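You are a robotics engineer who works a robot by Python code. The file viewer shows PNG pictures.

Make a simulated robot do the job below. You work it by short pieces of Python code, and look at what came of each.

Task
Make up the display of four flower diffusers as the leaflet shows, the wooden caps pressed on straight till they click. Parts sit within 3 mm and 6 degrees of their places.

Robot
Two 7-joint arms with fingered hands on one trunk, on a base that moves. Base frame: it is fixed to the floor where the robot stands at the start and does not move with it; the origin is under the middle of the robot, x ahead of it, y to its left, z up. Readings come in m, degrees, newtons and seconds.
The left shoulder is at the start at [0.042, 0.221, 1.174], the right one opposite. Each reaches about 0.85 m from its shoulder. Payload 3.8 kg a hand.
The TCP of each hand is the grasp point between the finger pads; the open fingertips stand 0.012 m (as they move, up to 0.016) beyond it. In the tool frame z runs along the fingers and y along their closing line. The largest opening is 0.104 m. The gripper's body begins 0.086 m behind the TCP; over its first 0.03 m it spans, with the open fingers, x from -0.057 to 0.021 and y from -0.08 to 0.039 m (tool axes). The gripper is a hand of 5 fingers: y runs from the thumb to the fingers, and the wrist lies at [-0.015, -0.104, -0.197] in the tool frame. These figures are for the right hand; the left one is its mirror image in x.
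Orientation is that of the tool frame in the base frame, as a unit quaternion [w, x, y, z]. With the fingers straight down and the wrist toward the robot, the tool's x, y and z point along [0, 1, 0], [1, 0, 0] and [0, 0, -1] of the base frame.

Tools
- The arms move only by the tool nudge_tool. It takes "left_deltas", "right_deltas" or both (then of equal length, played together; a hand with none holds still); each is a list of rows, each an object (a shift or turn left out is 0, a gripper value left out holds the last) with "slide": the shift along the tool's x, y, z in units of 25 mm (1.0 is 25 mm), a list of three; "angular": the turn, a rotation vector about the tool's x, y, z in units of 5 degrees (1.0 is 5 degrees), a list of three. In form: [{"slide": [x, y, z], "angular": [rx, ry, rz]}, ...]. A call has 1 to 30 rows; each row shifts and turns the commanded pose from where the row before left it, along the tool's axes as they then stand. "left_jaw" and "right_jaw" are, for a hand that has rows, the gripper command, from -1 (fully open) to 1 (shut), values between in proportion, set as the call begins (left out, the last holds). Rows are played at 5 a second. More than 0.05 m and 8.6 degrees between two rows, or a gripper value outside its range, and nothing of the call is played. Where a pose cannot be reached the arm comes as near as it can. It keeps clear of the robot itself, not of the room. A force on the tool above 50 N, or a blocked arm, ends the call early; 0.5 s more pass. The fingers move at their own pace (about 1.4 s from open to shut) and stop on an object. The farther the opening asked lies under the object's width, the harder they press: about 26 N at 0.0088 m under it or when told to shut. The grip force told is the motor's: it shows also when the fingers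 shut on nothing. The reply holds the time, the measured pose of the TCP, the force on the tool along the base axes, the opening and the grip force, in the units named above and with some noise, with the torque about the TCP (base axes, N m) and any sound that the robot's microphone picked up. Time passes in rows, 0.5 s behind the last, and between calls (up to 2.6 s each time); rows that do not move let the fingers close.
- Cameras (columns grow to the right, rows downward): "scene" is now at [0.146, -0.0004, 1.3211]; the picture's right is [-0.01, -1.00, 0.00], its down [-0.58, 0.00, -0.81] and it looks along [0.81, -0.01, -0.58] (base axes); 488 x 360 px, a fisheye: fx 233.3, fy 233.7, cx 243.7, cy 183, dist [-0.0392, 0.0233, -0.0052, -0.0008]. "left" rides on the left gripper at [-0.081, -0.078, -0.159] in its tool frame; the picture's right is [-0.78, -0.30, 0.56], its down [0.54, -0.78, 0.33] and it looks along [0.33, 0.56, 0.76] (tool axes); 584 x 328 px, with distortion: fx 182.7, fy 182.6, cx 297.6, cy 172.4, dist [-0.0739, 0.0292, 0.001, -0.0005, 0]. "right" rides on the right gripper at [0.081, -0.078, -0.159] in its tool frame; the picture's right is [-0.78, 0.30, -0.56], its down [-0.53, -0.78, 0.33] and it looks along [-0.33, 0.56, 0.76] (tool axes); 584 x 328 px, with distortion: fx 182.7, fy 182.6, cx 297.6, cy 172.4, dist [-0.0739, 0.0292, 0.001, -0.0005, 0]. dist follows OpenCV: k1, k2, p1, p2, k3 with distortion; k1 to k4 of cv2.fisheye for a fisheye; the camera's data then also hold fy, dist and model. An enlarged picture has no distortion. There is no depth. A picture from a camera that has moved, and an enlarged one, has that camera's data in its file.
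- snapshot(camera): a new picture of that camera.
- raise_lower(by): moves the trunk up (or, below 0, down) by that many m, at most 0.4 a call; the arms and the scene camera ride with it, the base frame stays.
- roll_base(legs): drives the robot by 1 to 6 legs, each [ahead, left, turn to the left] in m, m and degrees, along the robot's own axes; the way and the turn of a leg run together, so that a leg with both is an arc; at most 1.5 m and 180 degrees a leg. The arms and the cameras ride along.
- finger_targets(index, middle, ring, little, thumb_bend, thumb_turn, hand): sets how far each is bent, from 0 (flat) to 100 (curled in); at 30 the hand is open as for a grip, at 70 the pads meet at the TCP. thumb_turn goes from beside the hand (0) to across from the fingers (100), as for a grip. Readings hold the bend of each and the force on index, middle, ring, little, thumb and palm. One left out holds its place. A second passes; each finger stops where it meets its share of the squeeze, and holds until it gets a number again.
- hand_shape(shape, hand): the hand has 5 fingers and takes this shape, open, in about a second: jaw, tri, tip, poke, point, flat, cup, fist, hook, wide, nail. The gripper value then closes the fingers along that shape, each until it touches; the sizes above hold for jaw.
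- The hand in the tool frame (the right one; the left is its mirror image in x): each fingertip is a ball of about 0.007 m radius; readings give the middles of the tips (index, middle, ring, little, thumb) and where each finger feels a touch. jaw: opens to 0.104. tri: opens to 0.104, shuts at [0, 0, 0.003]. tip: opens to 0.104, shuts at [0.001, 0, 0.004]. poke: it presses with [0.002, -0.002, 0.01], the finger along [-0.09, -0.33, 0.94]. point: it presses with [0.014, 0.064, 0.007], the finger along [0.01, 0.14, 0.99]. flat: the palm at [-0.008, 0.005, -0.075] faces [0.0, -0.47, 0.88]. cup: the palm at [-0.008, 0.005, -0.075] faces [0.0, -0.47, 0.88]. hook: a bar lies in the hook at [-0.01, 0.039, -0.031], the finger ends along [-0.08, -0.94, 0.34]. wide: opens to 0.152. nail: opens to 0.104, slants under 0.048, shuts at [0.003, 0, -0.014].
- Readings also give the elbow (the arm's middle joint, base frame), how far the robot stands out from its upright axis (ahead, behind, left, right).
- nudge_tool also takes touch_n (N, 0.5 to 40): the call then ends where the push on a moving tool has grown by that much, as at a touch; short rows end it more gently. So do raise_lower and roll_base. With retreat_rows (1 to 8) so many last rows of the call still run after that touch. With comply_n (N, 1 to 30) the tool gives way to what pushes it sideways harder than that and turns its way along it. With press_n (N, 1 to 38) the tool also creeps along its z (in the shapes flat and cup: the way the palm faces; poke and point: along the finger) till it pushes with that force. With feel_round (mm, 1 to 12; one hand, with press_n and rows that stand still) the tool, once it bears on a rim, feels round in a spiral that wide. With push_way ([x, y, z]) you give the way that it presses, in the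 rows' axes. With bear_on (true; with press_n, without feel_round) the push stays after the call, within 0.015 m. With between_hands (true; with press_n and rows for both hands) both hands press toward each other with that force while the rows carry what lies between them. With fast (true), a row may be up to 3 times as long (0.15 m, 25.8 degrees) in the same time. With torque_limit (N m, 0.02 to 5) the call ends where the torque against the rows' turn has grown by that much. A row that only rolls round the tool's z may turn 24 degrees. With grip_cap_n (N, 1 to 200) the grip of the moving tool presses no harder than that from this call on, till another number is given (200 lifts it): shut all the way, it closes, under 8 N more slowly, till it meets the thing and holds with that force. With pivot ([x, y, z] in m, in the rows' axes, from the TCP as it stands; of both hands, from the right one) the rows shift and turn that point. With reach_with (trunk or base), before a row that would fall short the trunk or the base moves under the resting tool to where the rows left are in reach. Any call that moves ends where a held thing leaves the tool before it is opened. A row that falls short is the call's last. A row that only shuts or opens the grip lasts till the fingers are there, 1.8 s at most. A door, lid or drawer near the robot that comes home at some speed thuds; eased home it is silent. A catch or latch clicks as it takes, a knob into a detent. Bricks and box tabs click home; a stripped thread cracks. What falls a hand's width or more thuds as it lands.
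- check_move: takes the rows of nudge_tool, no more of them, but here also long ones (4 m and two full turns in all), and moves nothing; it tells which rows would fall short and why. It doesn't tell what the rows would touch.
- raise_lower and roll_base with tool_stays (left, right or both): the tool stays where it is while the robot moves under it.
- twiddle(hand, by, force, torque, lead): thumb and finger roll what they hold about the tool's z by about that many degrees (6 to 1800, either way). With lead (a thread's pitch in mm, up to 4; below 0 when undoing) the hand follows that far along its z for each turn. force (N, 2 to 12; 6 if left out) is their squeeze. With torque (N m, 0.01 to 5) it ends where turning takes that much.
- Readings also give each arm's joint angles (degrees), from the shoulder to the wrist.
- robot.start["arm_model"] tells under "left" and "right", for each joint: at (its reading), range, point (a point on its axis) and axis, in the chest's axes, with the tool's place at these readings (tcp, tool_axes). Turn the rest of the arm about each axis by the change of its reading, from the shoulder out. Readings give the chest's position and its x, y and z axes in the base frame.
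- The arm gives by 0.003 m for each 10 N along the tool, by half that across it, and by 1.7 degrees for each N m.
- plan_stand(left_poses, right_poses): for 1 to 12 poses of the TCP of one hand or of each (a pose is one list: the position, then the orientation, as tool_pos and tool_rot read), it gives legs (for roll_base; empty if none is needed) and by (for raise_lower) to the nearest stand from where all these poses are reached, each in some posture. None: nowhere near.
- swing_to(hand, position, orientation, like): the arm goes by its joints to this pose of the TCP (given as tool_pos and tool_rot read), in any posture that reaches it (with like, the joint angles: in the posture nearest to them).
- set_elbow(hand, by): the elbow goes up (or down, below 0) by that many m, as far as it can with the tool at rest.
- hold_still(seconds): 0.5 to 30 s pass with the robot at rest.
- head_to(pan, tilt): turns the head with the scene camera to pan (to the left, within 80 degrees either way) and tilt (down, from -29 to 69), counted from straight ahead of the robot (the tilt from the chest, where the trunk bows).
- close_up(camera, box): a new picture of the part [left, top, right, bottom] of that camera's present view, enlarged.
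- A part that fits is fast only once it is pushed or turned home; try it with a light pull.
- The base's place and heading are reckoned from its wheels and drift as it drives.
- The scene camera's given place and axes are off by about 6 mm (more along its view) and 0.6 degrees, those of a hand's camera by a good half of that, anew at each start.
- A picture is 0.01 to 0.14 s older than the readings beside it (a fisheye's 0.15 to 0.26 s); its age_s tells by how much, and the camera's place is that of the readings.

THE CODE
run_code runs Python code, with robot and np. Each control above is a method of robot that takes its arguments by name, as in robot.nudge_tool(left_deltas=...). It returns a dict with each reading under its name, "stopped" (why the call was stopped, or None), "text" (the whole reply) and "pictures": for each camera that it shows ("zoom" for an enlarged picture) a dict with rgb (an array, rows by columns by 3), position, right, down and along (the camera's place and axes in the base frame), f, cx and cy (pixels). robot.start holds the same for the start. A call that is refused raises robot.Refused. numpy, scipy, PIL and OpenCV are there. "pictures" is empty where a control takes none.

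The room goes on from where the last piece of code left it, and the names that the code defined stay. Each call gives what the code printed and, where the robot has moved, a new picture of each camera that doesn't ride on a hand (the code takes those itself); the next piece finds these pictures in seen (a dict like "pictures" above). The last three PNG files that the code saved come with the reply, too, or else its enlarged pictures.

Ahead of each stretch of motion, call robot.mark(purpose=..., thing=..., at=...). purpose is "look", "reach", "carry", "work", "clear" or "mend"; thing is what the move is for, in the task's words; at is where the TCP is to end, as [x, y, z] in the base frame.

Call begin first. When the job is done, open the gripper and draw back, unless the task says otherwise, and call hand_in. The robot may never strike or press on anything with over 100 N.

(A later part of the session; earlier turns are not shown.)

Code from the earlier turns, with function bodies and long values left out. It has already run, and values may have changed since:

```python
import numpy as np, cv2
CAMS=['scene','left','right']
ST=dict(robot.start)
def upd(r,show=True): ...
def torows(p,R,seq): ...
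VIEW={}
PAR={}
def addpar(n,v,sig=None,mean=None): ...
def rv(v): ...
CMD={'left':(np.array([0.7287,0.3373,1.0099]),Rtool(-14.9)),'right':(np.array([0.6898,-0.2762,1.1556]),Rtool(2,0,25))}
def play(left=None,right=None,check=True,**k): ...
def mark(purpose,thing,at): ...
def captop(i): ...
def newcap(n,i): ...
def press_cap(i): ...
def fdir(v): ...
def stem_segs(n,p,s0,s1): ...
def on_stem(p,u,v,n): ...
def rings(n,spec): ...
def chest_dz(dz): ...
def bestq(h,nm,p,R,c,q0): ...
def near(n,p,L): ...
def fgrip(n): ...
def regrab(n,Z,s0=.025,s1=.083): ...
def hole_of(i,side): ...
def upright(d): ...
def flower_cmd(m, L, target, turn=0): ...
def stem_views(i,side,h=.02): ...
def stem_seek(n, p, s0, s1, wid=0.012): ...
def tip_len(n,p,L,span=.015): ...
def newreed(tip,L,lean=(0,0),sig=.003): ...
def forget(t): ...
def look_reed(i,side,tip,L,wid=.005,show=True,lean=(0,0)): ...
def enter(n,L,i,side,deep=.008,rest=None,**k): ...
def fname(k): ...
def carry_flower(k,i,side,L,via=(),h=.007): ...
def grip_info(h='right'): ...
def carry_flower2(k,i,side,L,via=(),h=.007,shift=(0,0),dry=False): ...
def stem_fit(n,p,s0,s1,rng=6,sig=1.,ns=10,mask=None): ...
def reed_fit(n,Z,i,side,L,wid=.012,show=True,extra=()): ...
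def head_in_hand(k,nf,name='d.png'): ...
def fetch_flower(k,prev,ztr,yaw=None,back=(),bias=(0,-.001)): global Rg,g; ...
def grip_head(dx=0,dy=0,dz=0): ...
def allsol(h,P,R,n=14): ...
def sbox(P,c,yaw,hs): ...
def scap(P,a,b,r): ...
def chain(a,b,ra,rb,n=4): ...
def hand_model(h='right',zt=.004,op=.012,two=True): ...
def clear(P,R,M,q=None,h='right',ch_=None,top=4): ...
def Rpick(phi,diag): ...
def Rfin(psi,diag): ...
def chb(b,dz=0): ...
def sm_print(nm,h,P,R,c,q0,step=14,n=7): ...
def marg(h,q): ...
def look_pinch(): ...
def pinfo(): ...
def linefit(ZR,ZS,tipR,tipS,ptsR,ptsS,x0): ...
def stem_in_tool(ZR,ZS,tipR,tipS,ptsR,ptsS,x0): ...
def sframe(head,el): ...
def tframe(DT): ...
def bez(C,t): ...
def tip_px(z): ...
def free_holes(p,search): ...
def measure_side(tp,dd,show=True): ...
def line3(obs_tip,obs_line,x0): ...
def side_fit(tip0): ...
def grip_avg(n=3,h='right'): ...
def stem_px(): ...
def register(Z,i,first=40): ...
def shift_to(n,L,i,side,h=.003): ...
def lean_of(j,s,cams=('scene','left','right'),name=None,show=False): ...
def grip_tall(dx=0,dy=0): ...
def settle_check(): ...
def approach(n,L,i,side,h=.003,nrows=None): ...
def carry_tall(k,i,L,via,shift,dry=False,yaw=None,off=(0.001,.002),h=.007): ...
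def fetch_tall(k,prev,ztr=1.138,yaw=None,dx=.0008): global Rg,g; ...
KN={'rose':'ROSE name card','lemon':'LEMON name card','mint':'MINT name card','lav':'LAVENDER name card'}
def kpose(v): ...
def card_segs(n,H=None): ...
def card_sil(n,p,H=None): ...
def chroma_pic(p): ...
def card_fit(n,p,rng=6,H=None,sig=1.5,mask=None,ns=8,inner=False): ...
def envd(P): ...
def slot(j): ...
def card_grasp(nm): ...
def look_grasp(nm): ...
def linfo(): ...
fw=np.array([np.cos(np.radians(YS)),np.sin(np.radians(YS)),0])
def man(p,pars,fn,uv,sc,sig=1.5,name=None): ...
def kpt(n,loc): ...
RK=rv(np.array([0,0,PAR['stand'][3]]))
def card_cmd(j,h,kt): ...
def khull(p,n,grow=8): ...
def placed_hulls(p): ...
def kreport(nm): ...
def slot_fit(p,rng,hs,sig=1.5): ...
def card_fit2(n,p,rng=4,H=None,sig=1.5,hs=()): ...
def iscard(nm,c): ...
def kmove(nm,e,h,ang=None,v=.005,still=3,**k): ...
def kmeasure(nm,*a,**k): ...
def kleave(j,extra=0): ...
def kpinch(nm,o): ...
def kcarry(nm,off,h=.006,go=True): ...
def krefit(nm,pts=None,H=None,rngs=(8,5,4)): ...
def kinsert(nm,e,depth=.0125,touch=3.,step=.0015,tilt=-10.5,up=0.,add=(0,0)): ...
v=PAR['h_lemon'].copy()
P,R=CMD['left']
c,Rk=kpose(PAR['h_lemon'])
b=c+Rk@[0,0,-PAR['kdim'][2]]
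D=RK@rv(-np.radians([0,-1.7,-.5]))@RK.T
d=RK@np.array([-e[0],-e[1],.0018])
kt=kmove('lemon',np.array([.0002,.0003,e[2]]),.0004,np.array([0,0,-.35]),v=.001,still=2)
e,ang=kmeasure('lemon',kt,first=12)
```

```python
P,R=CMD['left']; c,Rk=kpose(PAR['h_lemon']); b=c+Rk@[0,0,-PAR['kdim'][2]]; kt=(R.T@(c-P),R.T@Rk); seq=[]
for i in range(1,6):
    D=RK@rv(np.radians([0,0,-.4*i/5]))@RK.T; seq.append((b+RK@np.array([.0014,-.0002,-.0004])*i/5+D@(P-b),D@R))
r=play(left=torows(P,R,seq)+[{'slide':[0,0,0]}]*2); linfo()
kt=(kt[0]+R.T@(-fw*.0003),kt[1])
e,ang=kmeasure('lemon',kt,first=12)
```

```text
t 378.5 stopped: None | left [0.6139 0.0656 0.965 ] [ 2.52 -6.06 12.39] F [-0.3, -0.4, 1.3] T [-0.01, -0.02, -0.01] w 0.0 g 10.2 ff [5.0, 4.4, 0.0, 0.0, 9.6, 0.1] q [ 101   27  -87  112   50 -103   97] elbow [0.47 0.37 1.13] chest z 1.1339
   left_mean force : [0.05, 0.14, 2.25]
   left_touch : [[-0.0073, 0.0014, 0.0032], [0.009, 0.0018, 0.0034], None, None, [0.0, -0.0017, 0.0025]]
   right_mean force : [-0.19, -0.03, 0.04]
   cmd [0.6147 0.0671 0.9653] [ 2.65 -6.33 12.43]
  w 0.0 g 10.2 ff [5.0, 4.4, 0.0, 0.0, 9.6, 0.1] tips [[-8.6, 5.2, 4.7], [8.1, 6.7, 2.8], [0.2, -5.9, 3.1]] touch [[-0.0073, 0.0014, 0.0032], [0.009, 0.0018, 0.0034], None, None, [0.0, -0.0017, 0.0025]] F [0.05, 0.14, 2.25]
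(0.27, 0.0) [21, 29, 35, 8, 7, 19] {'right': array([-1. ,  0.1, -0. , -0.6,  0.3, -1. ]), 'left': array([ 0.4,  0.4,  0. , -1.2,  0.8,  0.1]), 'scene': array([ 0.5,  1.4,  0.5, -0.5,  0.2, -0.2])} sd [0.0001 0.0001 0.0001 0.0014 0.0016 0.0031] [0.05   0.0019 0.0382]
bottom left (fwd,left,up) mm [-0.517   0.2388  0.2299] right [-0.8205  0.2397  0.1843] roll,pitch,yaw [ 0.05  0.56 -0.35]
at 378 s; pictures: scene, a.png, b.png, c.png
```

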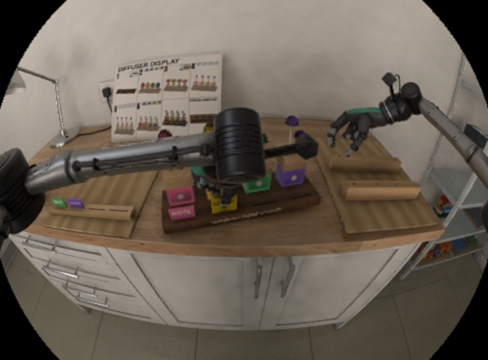

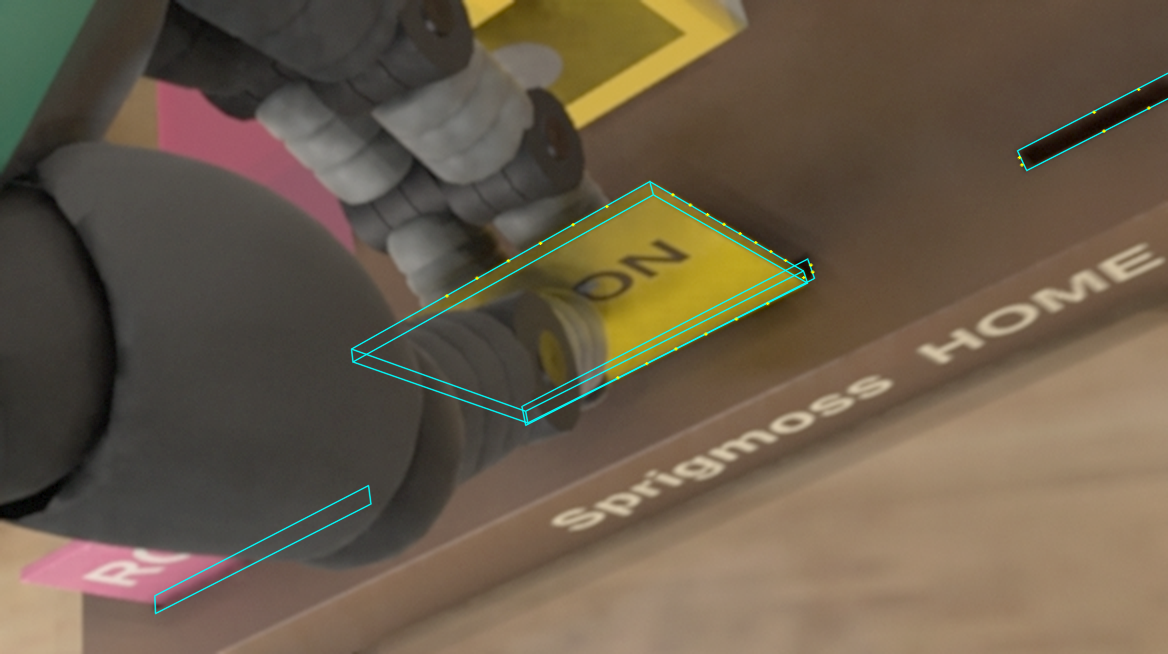

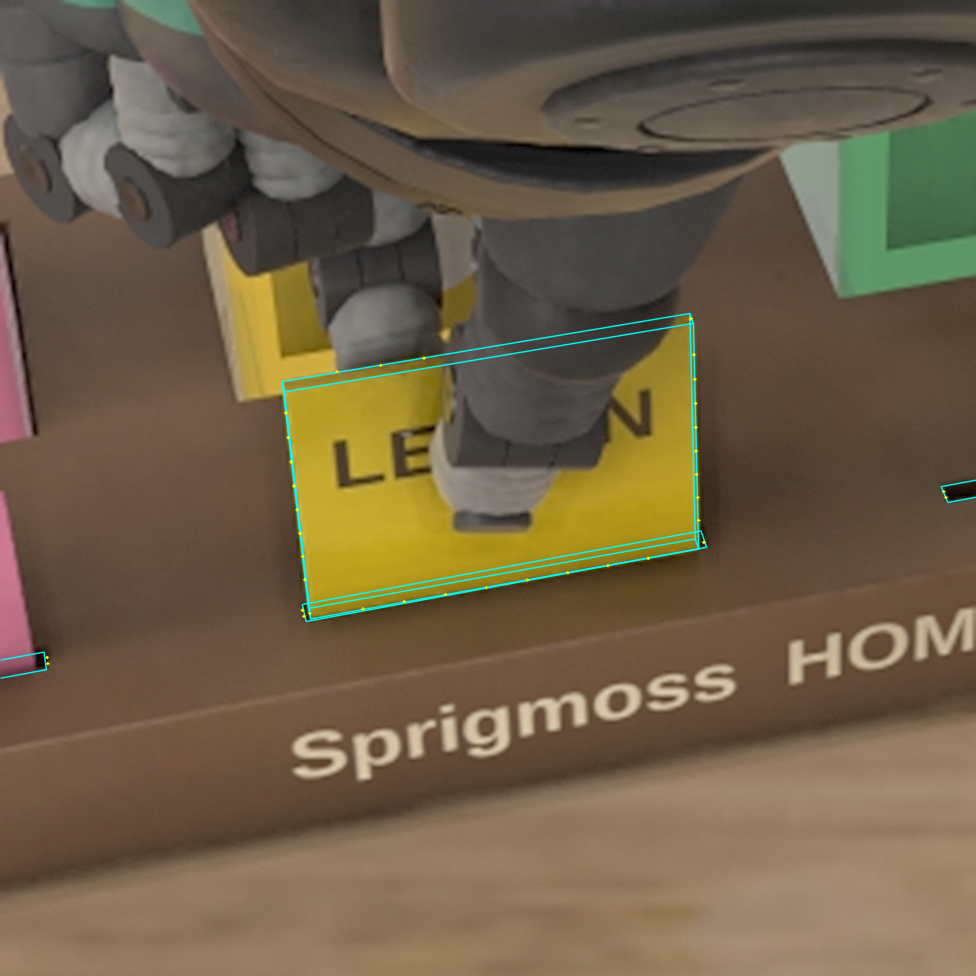

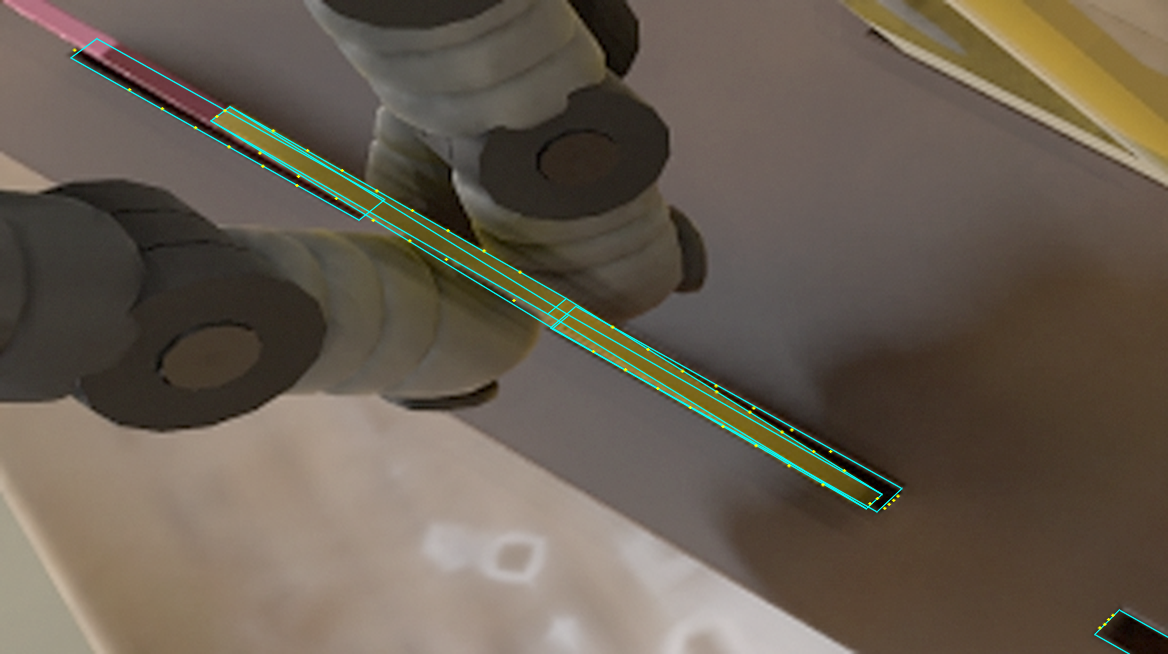

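```python
P,R=CMD['left']; c,Rk=kpose(PAR['h_lemon']); piv=np.array([0,.0006,.0036]); seq=[]
for i in range(1,6):
    R1=RK@rv(np.radians([0,-2.2*i/5,0]))@RK.T@R; seq.append((P+R@piv+RK@np.array([.0003,0,.0002])*i/5-R1@piv,R1))
r=play(left=torows(P,R,seq)+[{'slide':[0,0,0]}]*2); linfo()
v=PAR['h_lemon'].copy(); v[4]=0; v[2]-=.0003; addpar('h_lemon',v,[.004,.004,.004,.05,.1,.05])
e,ang=kmeasure('lemon',None,first=12)
```

```text
t 380.0 stopped: None | left [0.6148 0.0663 0.9654] [ 2.7  -8.29 12.34] F [0.1, 0.6, 0.1] T [0.0, 0.02, 0.03] w 0.0 g 9.8 ff [5.1, 4.2, 0.0, 0.0, 9.3, 0.0] q [ 101   27  -88  113   48 -104   98] elbow [0.47 0.38 1.14] chest z 1.1339
   left_mean force : [-0.19, 0.25, -0.16]
   left_touch : [[-0.0086, 0.0009, 0.0036], [0.0095, 0.002, 0.0028], None, None, [0.0, -0.0011, 0.0034]]
   right_mean force : [0.13, -0.35, 0.14]
   cmd [0.6148 0.0671 0.9654] [ 2.51 -8.53 12.45]
  w 0.0 g 9.8 ff [5.1, 4.2, 0.0, 0.0, 9.3, 0.0] tips [[-7.3, 5.6, 4.5], [8.1, 6.7, 2.8], [0.2, -5.9, 3.1]] touch [[-0.0086, 0.0009, 0.0036], [0.0095, 0.002, 0.0028], None, None, [0.0, -0.0011, 0.0034]] F [-0.19, 0.25, -0.16]
(0.4, 0.0) [14, 29, 18, 13, 13, 18] {'left': array([ 0.4,  0.3, -0.1, -0.5,  0.6,  0.1]), 'scene': array([ 0.6,  1.6,  0.2, -0.6,  0.3, -0.1]), 'right': array([-1.2, -0.3,  0.1, -0.6,  0.8, -1.7])} sd [0.0001 0.0001 0.0001 0.0021 0.0027 0.0036] [0.05   0.0019 0.0382]
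bottom left (fwd,left,up) mm [ 0.953  -0.0078  0.2284] right [ 1.0562 -0.0044 -0.3431] roll,pitch,yaw [ 0.66 -0.82  0.11]
at 380 s; pictures: scene, a.png, b.png, c.png
```

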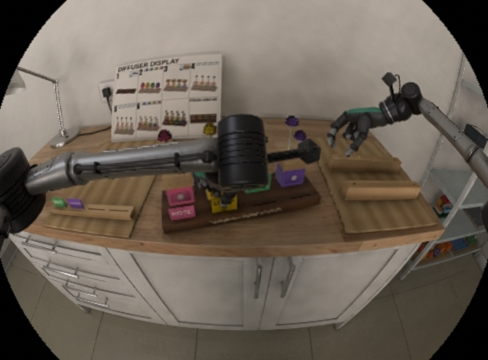

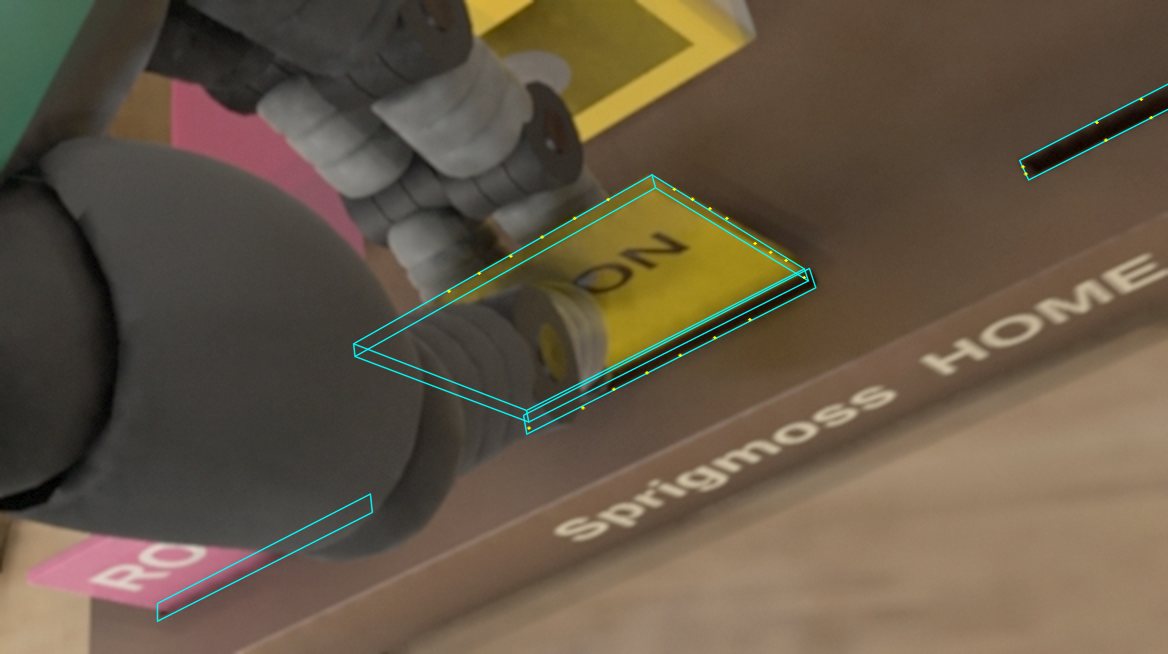

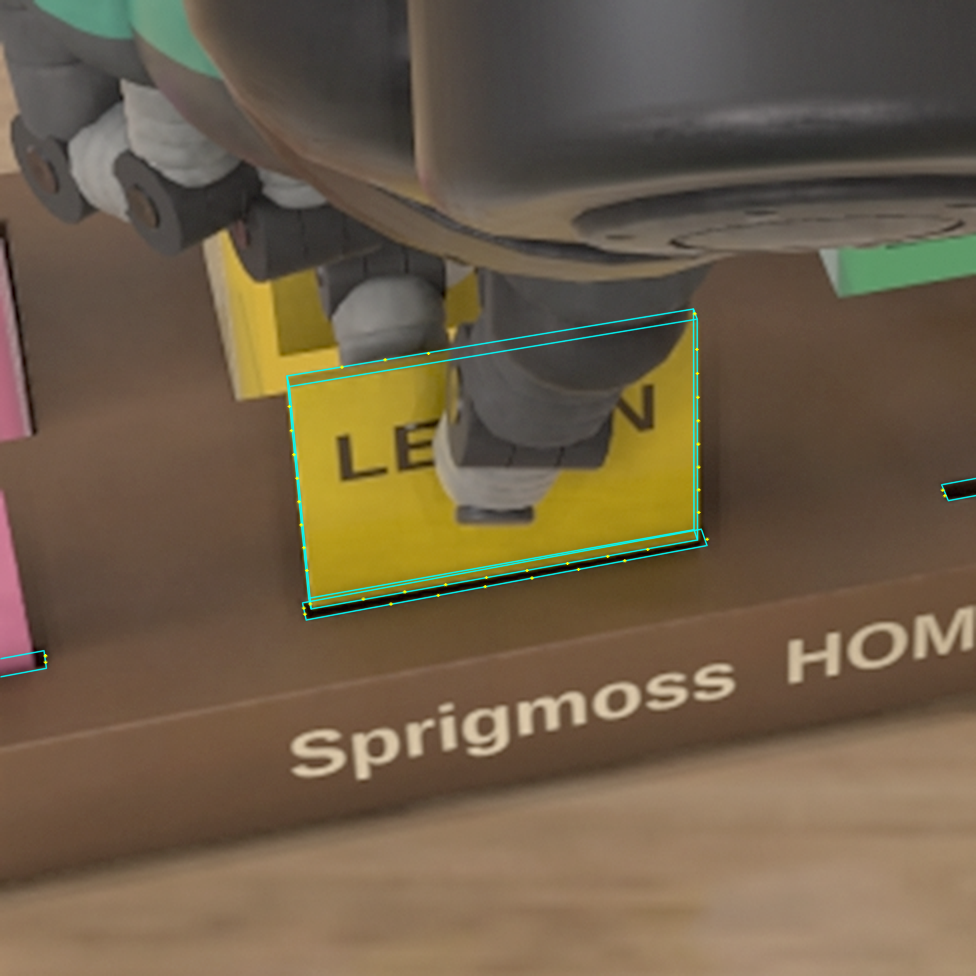

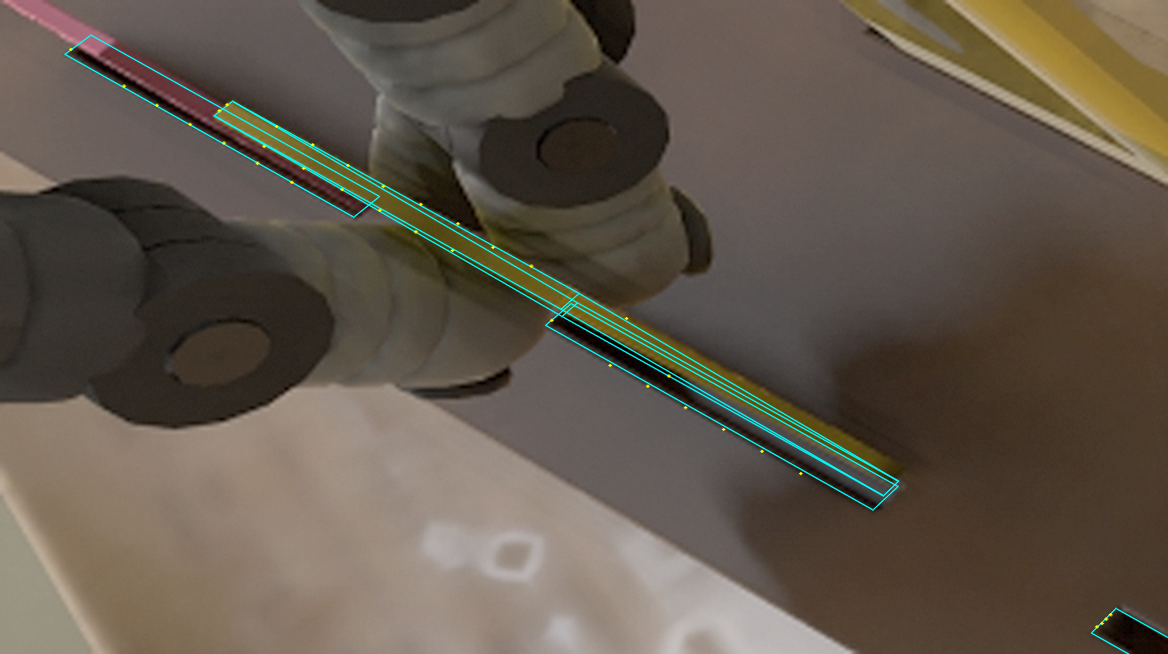

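```python
v=PAR['h_lemon'].copy(); v[4]=-.055; addpar('h_lemon',v,[.004,.004,.004,.05,.1,.05])
e,ang=kmeasure('lemon',None,first=16); print([(c,VIEW[c].get('age_s')) for c in CAMS],ST['time'])
```

```text
(0.56, 0.004) [20, 28, 33, 13, 14, 20] {'left': array([-0.4, -0.5,  1.2, -0.4,  0.6, -0.5]), 'scene': array([ 0.8,  1.6, -0.1, -0.4,  0.4, -0.2]), 'right': array([-1.5,  0.2, -0.2, -0.5,  0.7, -1.6])} sd [0.0001 0.0001 0.0001 0.0014 0.0017 0.0038] [0.05   0.0019 0.0382]
bottom left (fwd,left,up) mm [ 2.3713 -0.3385 -1.1904] right [ 2.6182 -0.3378 -1.1056] roll,pitch,yaw [-0.09 -3.13  0.29]
[('scene', 0.19), ('left', 0.093), ('right', 0.073)] 380.0
at 380 s; pictures: a.png, b.png, c.png
```

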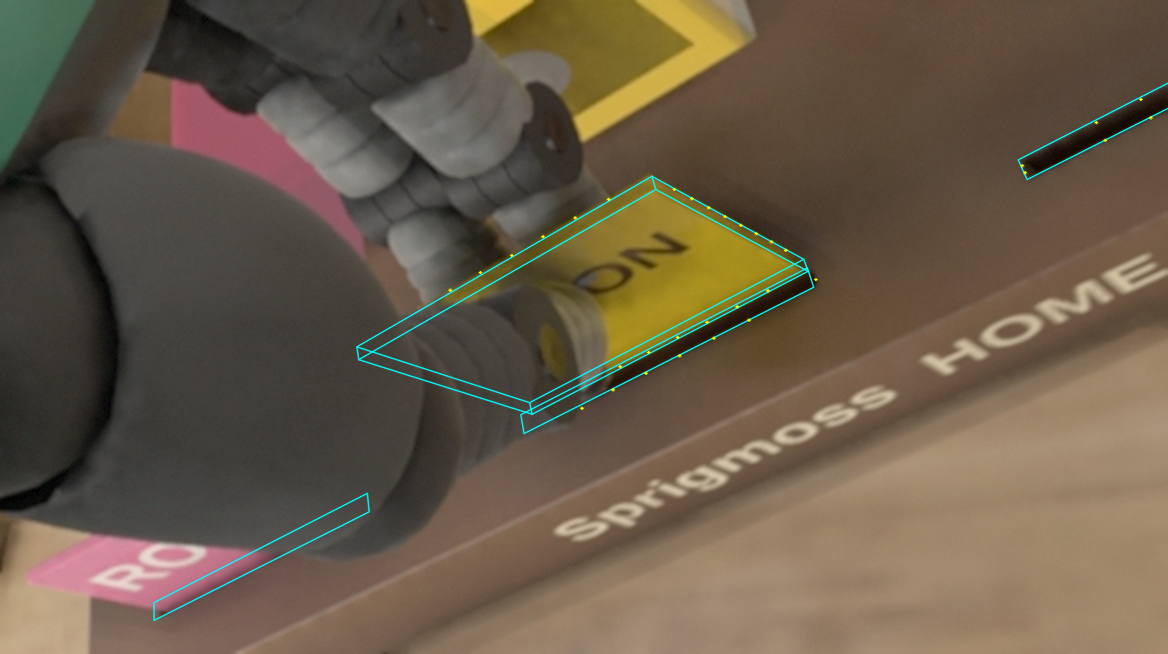

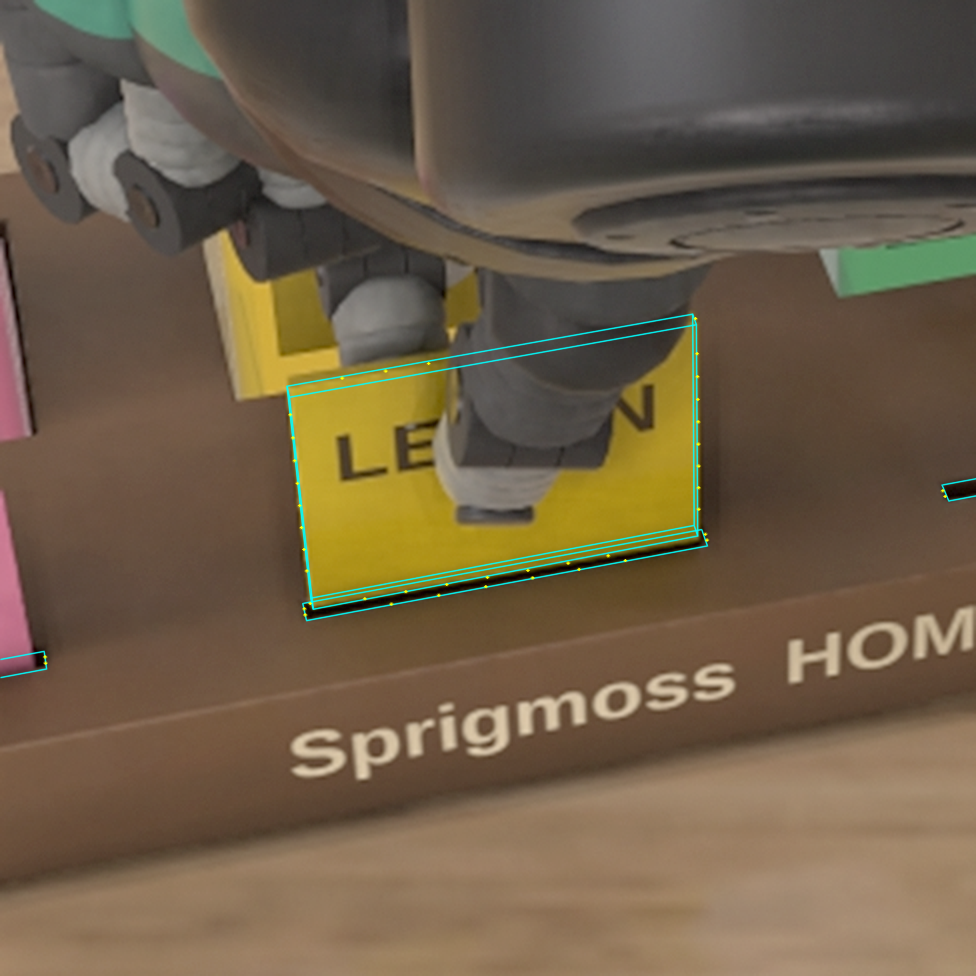

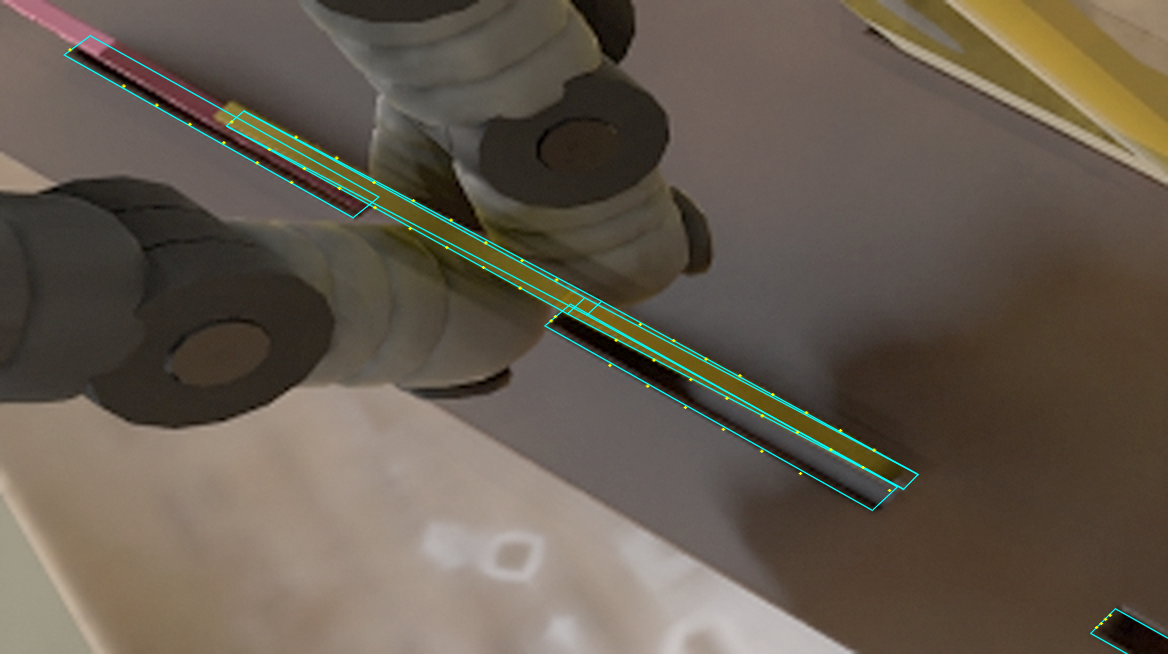

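```python
r=upd(robot.hold_still(seconds=.5)); linfo()
v=PAR['h_lemon'].copy(); v[2]+=.001; addpar('h_lemon',v,[.004,.004,.004,.05,.1,.05])
e,ang=kmeasure('lemon',None,first=16)
```

```text
w 0.0 g 10.1 ff [5.1, 4.1, 0.0, 0.0, 9.3, 0.1] tips [[-7.3, 5.6, 4.5], [8.1, 6.7, 2.8], [0.2, -5.9, 3.1]] touch [[-0.0084, 0.0015, 0.0032], [0.0089, 0.0026, 0.0031], None, None, [0.0003, -0.0012, 0.0029]] F [-0.1, -0.32, 0.35]
(0.32, 0.004) [20, 29, 36, 14, 14, 21] {'left': array([ 0.4,  0.1,  0.3, -0.7,  0.9,  0.4]), 'scene': array([-0. ,  1.5,  1. , -0.5,  0.2, -0.2]), 'right': array([-1.5, -0.1, -0.2, -0.6,  0.8, -1.5])} sd [0.0001 0.0001 0.0001 0.0013 0.0017 0.0032] [0.05   0.0019 0.0382]
bottom left (fwd,left,up) mm [ 2.3502  0.3127 -0.0444] right [ 2.4532  0.3128 -0.0636] roll,pitch,yaw [ 0.03 -3.09  0.12]
at 381 s; pictures: scene, a.png, b.png, c.png
```

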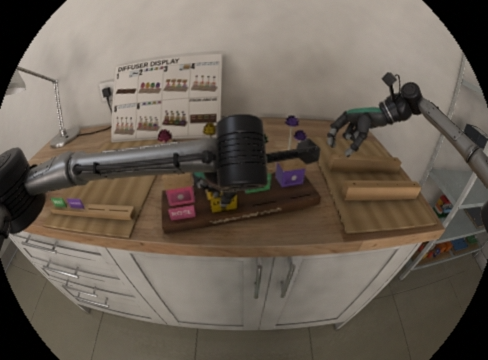

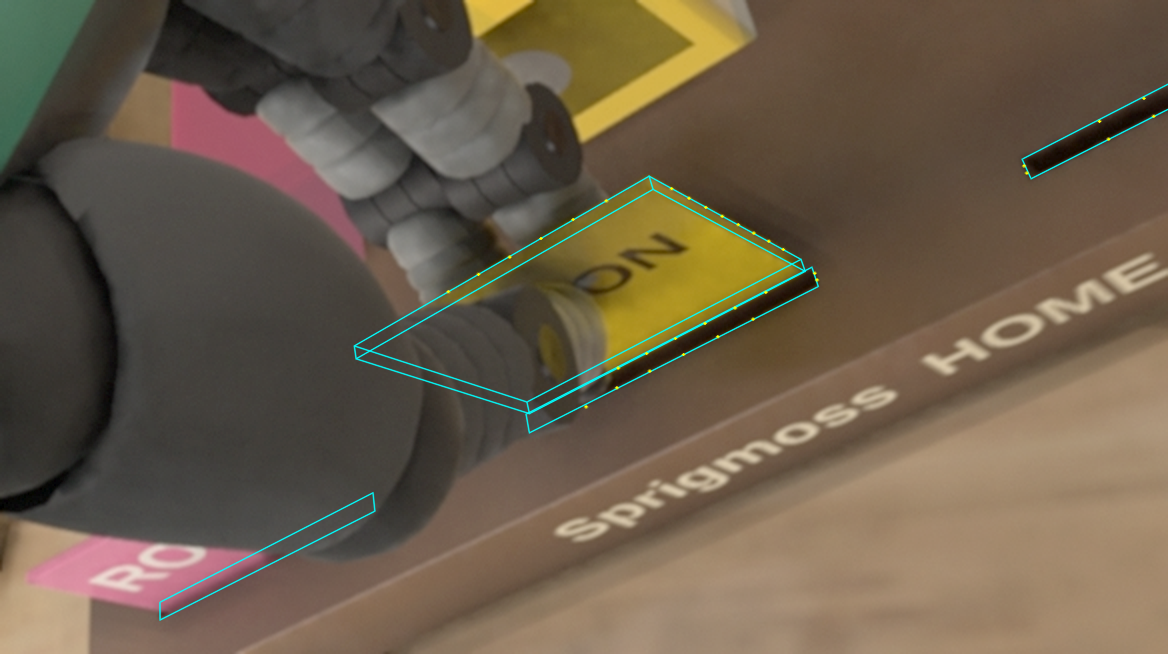

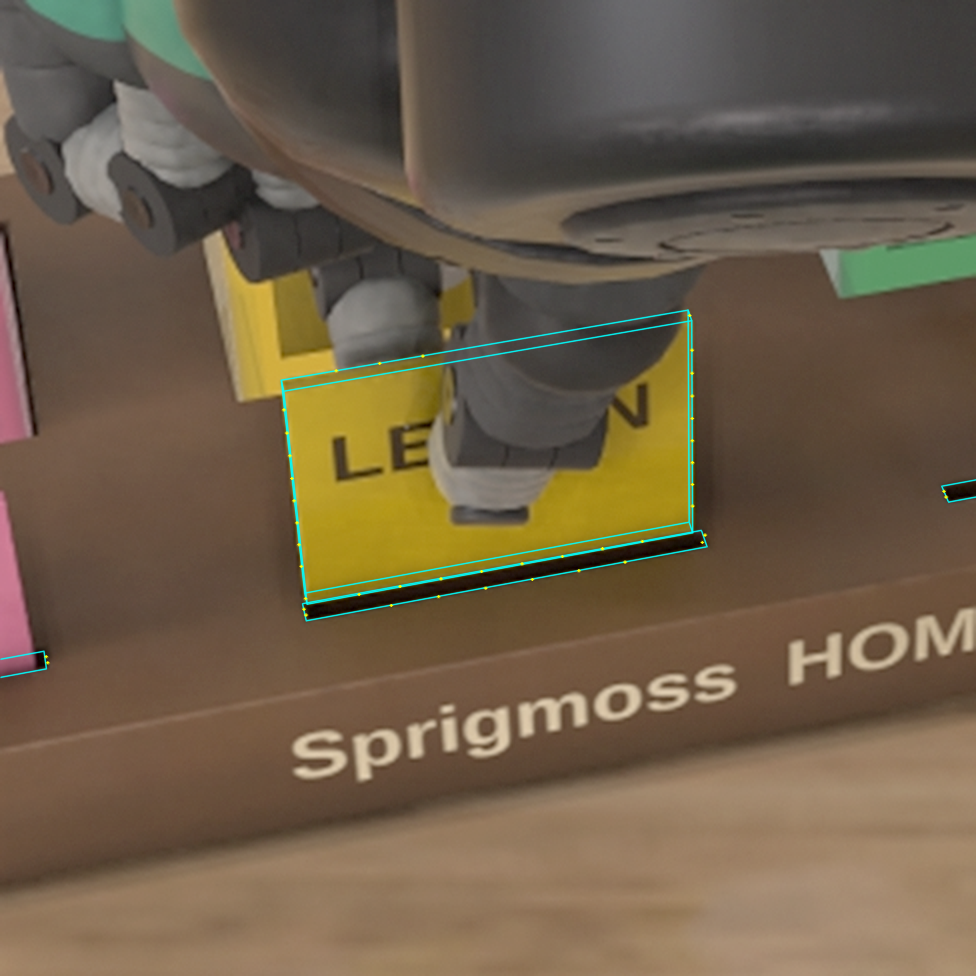

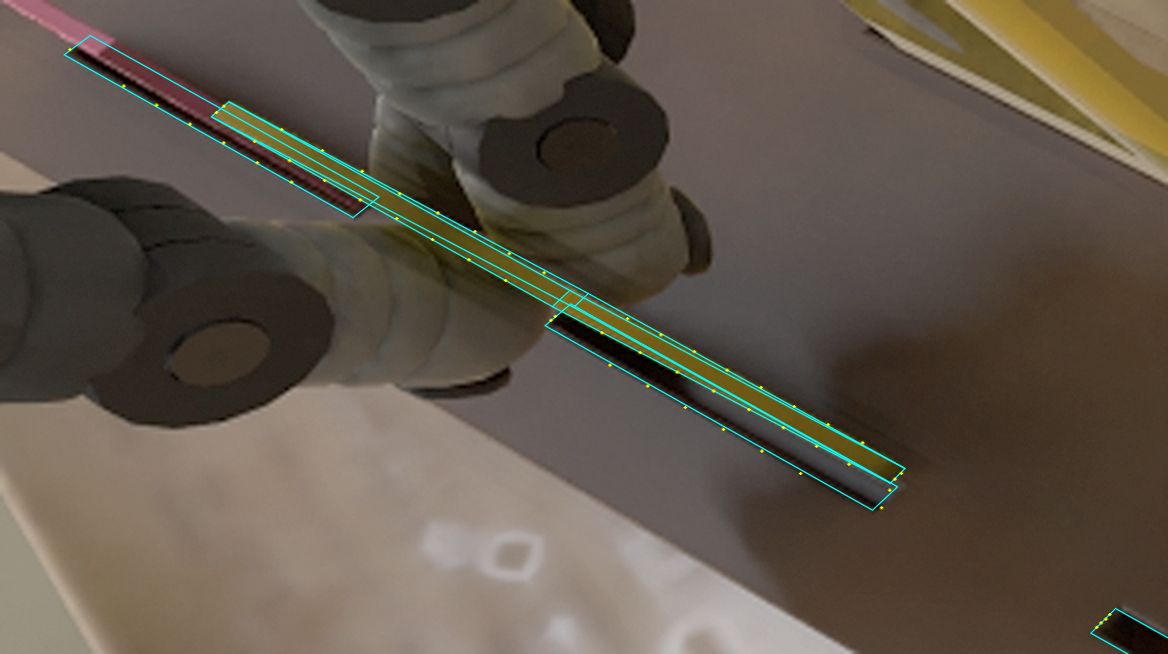

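```python
P,R=CMD['left']; c,Rk=kpose(PAR['h_lemon']); kt=(R.T@(c-P),R.T@Rk)
seq=[(P+RK@np.array([-.0024,-.0003,-.0001])*i/5,R) for i in range(1,6)]
r=play(left=torows(P,R,seq)+[{'slide':[0,0,0]}]*5); linfo()
e,ang=kmeasure('lemon',kt,first=16)
```

```text
t 382.6 stopped: None | left [0.6123 0.0661 0.9651] [ 2.62 -8.36 12.18] F [1.5, -1.5, 0.2] T [0.0, 0.01, 0.01] w 0.0 g 10.4 ff [5.3, 4.2, 0.0, 0.1, 9.0, 0.0] q [ 101   26  -88  114   48 -104   98] elbow [0.47 0.38 1.14] chest z 1.1339
   left_mean force : [0.15, -0.11, 0.59]
   left_touch : [[-0.0079, 0.0017, 0.004], [0.0097, 0.002, 0.0034], None, None, [0.0, -0.0008, 0.003]]
   right_mean force : [-0.14, -0.22, -0.17]
   cmd [0.6125 0.0664 0.9653] [ 2.51 -8.53 12.45]
  w 0.0 g 10.4 ff [5.3, 4.2, 0.0, 0.1, 9.0, 0.0] tips [[-7.3, 5.6, 4.5], [8.1, 6.7, 2.8], [0.2, -5.9, 3.1]] touch [[-0.0079, 0.0017, 0.004], [0.0097, 0.002, 0.0034], None, None, [0.0, -0.0008, 0.003]] F [0.15, -0.11, 0.59]
(0.28, 0.0) [22, 28, 31, 14, 14, 12] {'left': array([-0. ,  0.4,  0.6, -2.3,  0.7, -0.7]), 'scene': array([ 0.2,  1.5,  0.8, -0.5,  0.2, -0.1]), 'right': array([-1.3,  0.2,  0.1, -0.5,  0.7, -1.5])} sd [0.0001 0.0001 0.0001 0.0014 0.0017 0.0032] [0.05   0.0019 0.0382]
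bottom left (fwd,left,up) mm [ 1.3071  0.1261 -0.1031] right [ 1.399   0.1262 -0.064 ] roll,pitch,yaw [-0.04 -8.11  0.11]
at 383 s; pictures: scene, a.png, b.png, c.png
```

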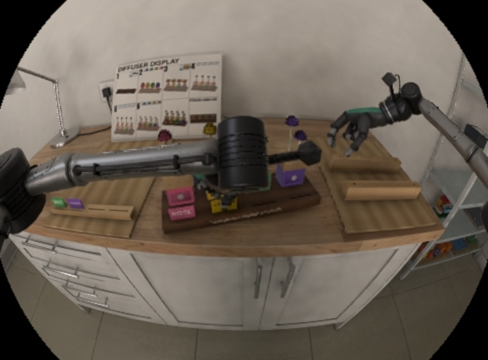

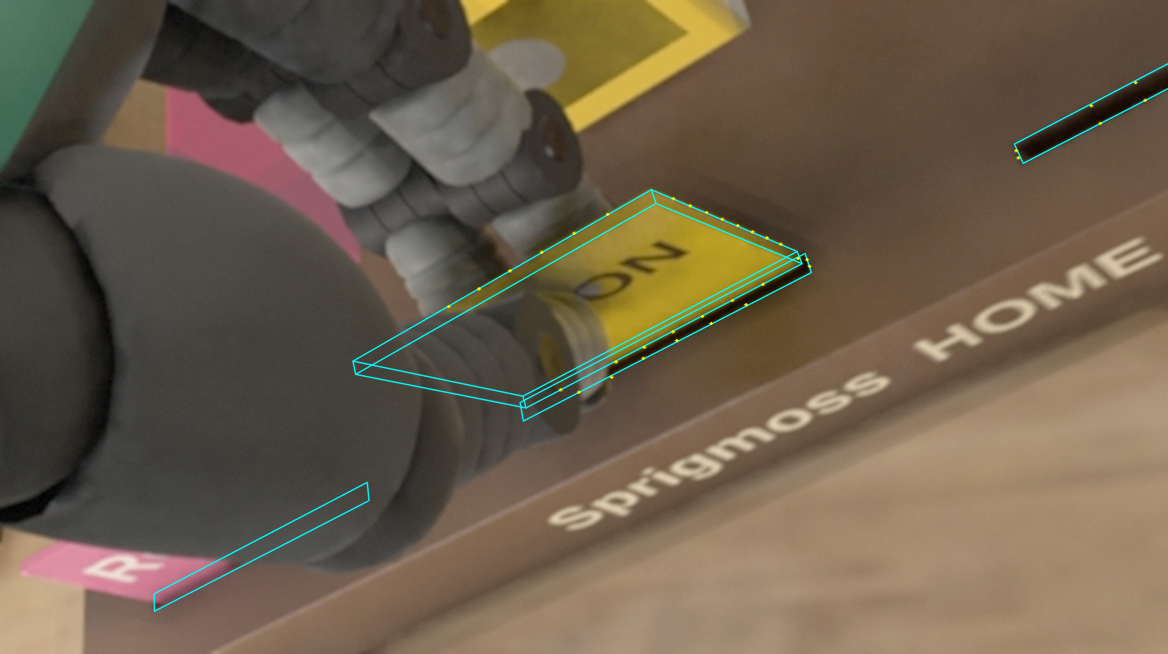

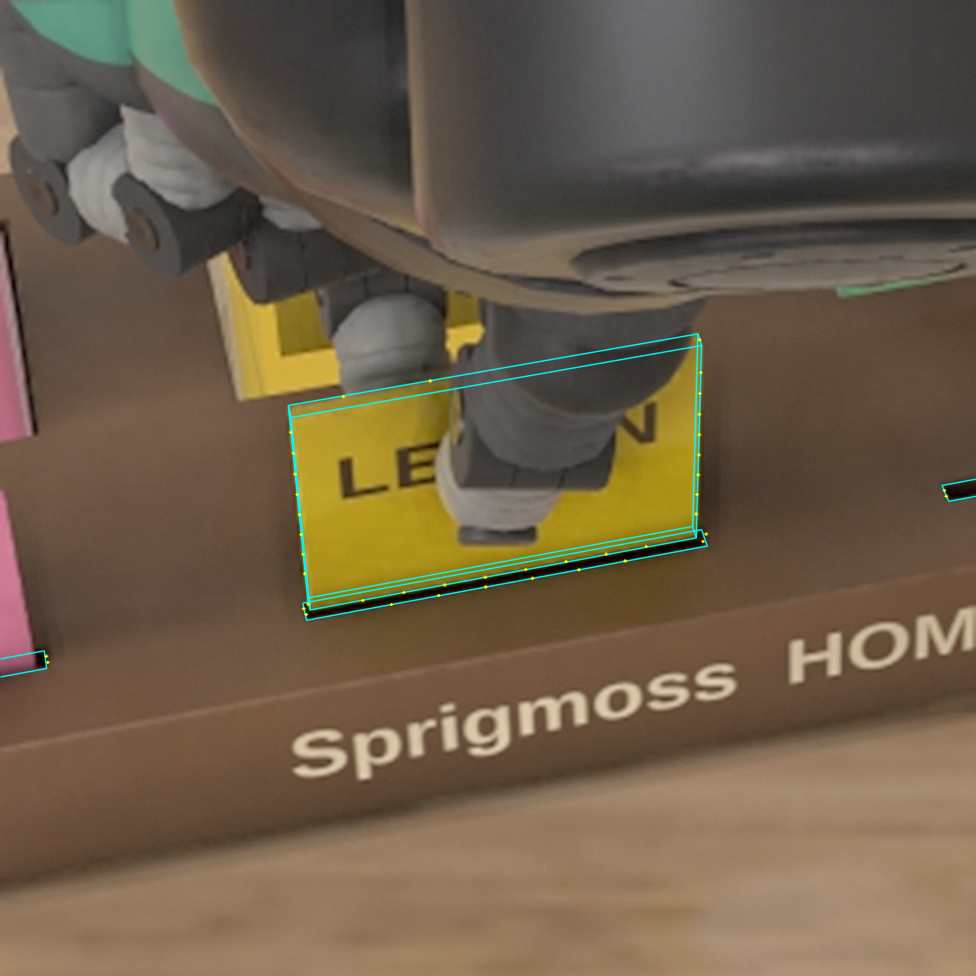

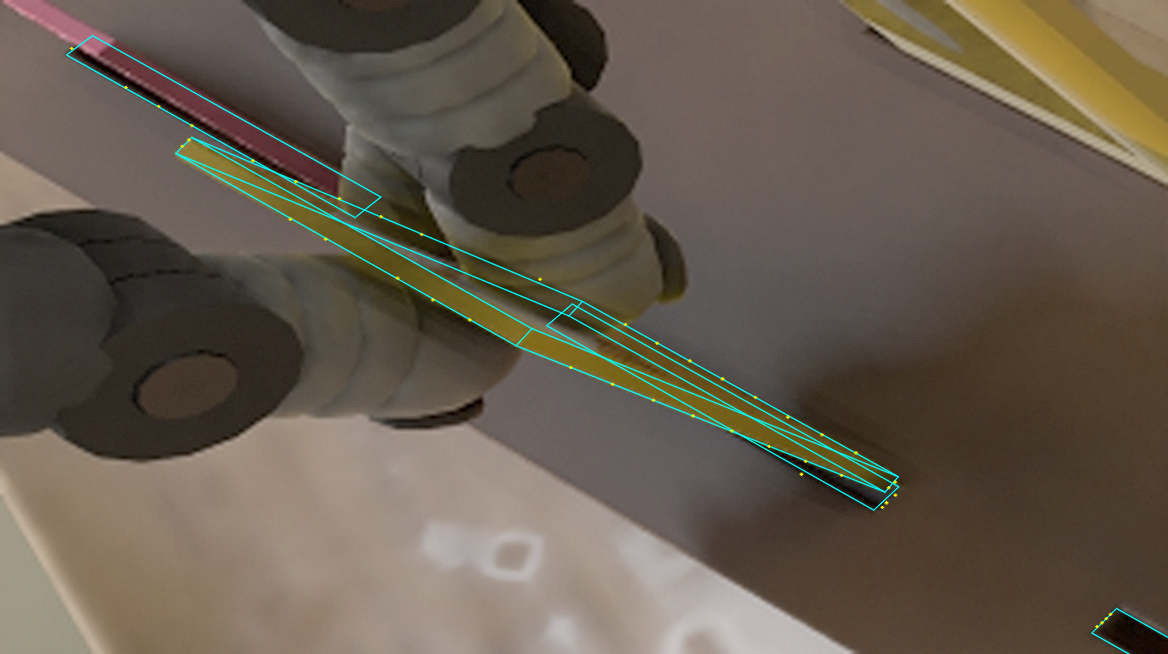

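```python
mark('mend',KN['lemon'],slot(1)+[0,0,.022])
P,R=CMD['left']; piv=np.array([0,.0006,.0036]); seq=[]
for i in range(1,5):
    R1=RK@rv(np.radians([0,2.3*i/4,0]))@RK.T@R; seq.append((P+R@piv+RK@np.array([.0009*i/4,0,.0024*min(1,i/3)])-R1@piv,R1))
r=play(left=torows(P,R,seq)+[{'slide':[0,0,0]}]*7); linfo()
v=PAR['h_lemon'].copy(); v[:3]=slot(1)+[0,0,.0382+.0022]-fw*.0015; v[4]=-.035; addpar('h_lemon',v,[.004,.004,.004,.05,.1,.05])
e,ang=kmeasure('lemon',None,first=20)
```

```text
t 384.9 stopped: None | left [0.6134 0.0668 0.9663] [ 2.52 -6.22 12.22] F [-0.3, -0.4, -0.4] T [0.01, 0.01, 0.0] w 0.0 g 10.0 ff [4.9, 4.1, 0.1, 0.0, 9.2, 0.0] q [ 100   27  -87  112   50 -104   97] elbow [0.47 0.38 1.13] chest z 1.1339
   left_mean force : [-0.02, 0.08, 0.14]
   left_touch : [[-0.0074, 0.0014, 0.0043], [0.0091, 0.0019, 0.0028], None, None, [-0.0001, -0.0009, 0.0033]]
   right_mean force : [-0.13, -0.04, 0.11]
   cmd [0.6135 0.0666 0.9678] [ 2.66 -6.23 12.43]
  w 0.0 g 10.0 ff [4.9, 4.1, 0.1, 0.0, 9.2, 0.0] tips [[-7.3, 5.6, 4.5], [8.1, 6.7, 2.8], [0.2, -5.9, 3.1]] touch [[-0.0074, 0.0014, 0.0043], [0.0091, 0.0019, 0.0028], None, None, [-0.0001, -0.0009, 0.0033]] F [-0.02, 0.08, 0.14]
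(0.29, 0.004) [20, 29, 33, 14, 14, 15] {'right': array([-1.4, -0. , -0.4, -0.6,  0.7, -1.6]), 'left': array([ 0.8,  0.2, -0.4, -0.9,  0.5,  0.6]), 'scene': array([ 0.4,  1.6,  0.4, -0.6,  0.3, -0.1])} sd [0.0001 0.0001 0.0001 0.0015 0.0017 0.0031] [0.05   0.0019 0.0382]
bottom left (fwd,left,up) mm [0.9737 0.0608 1.2903] right [1.2148 0.0617 1.4638] roll,pitch,yaw [-0.19 -3.82  0.28]
at 385 s; pictures: scene, a.png, b.png, c.png
```

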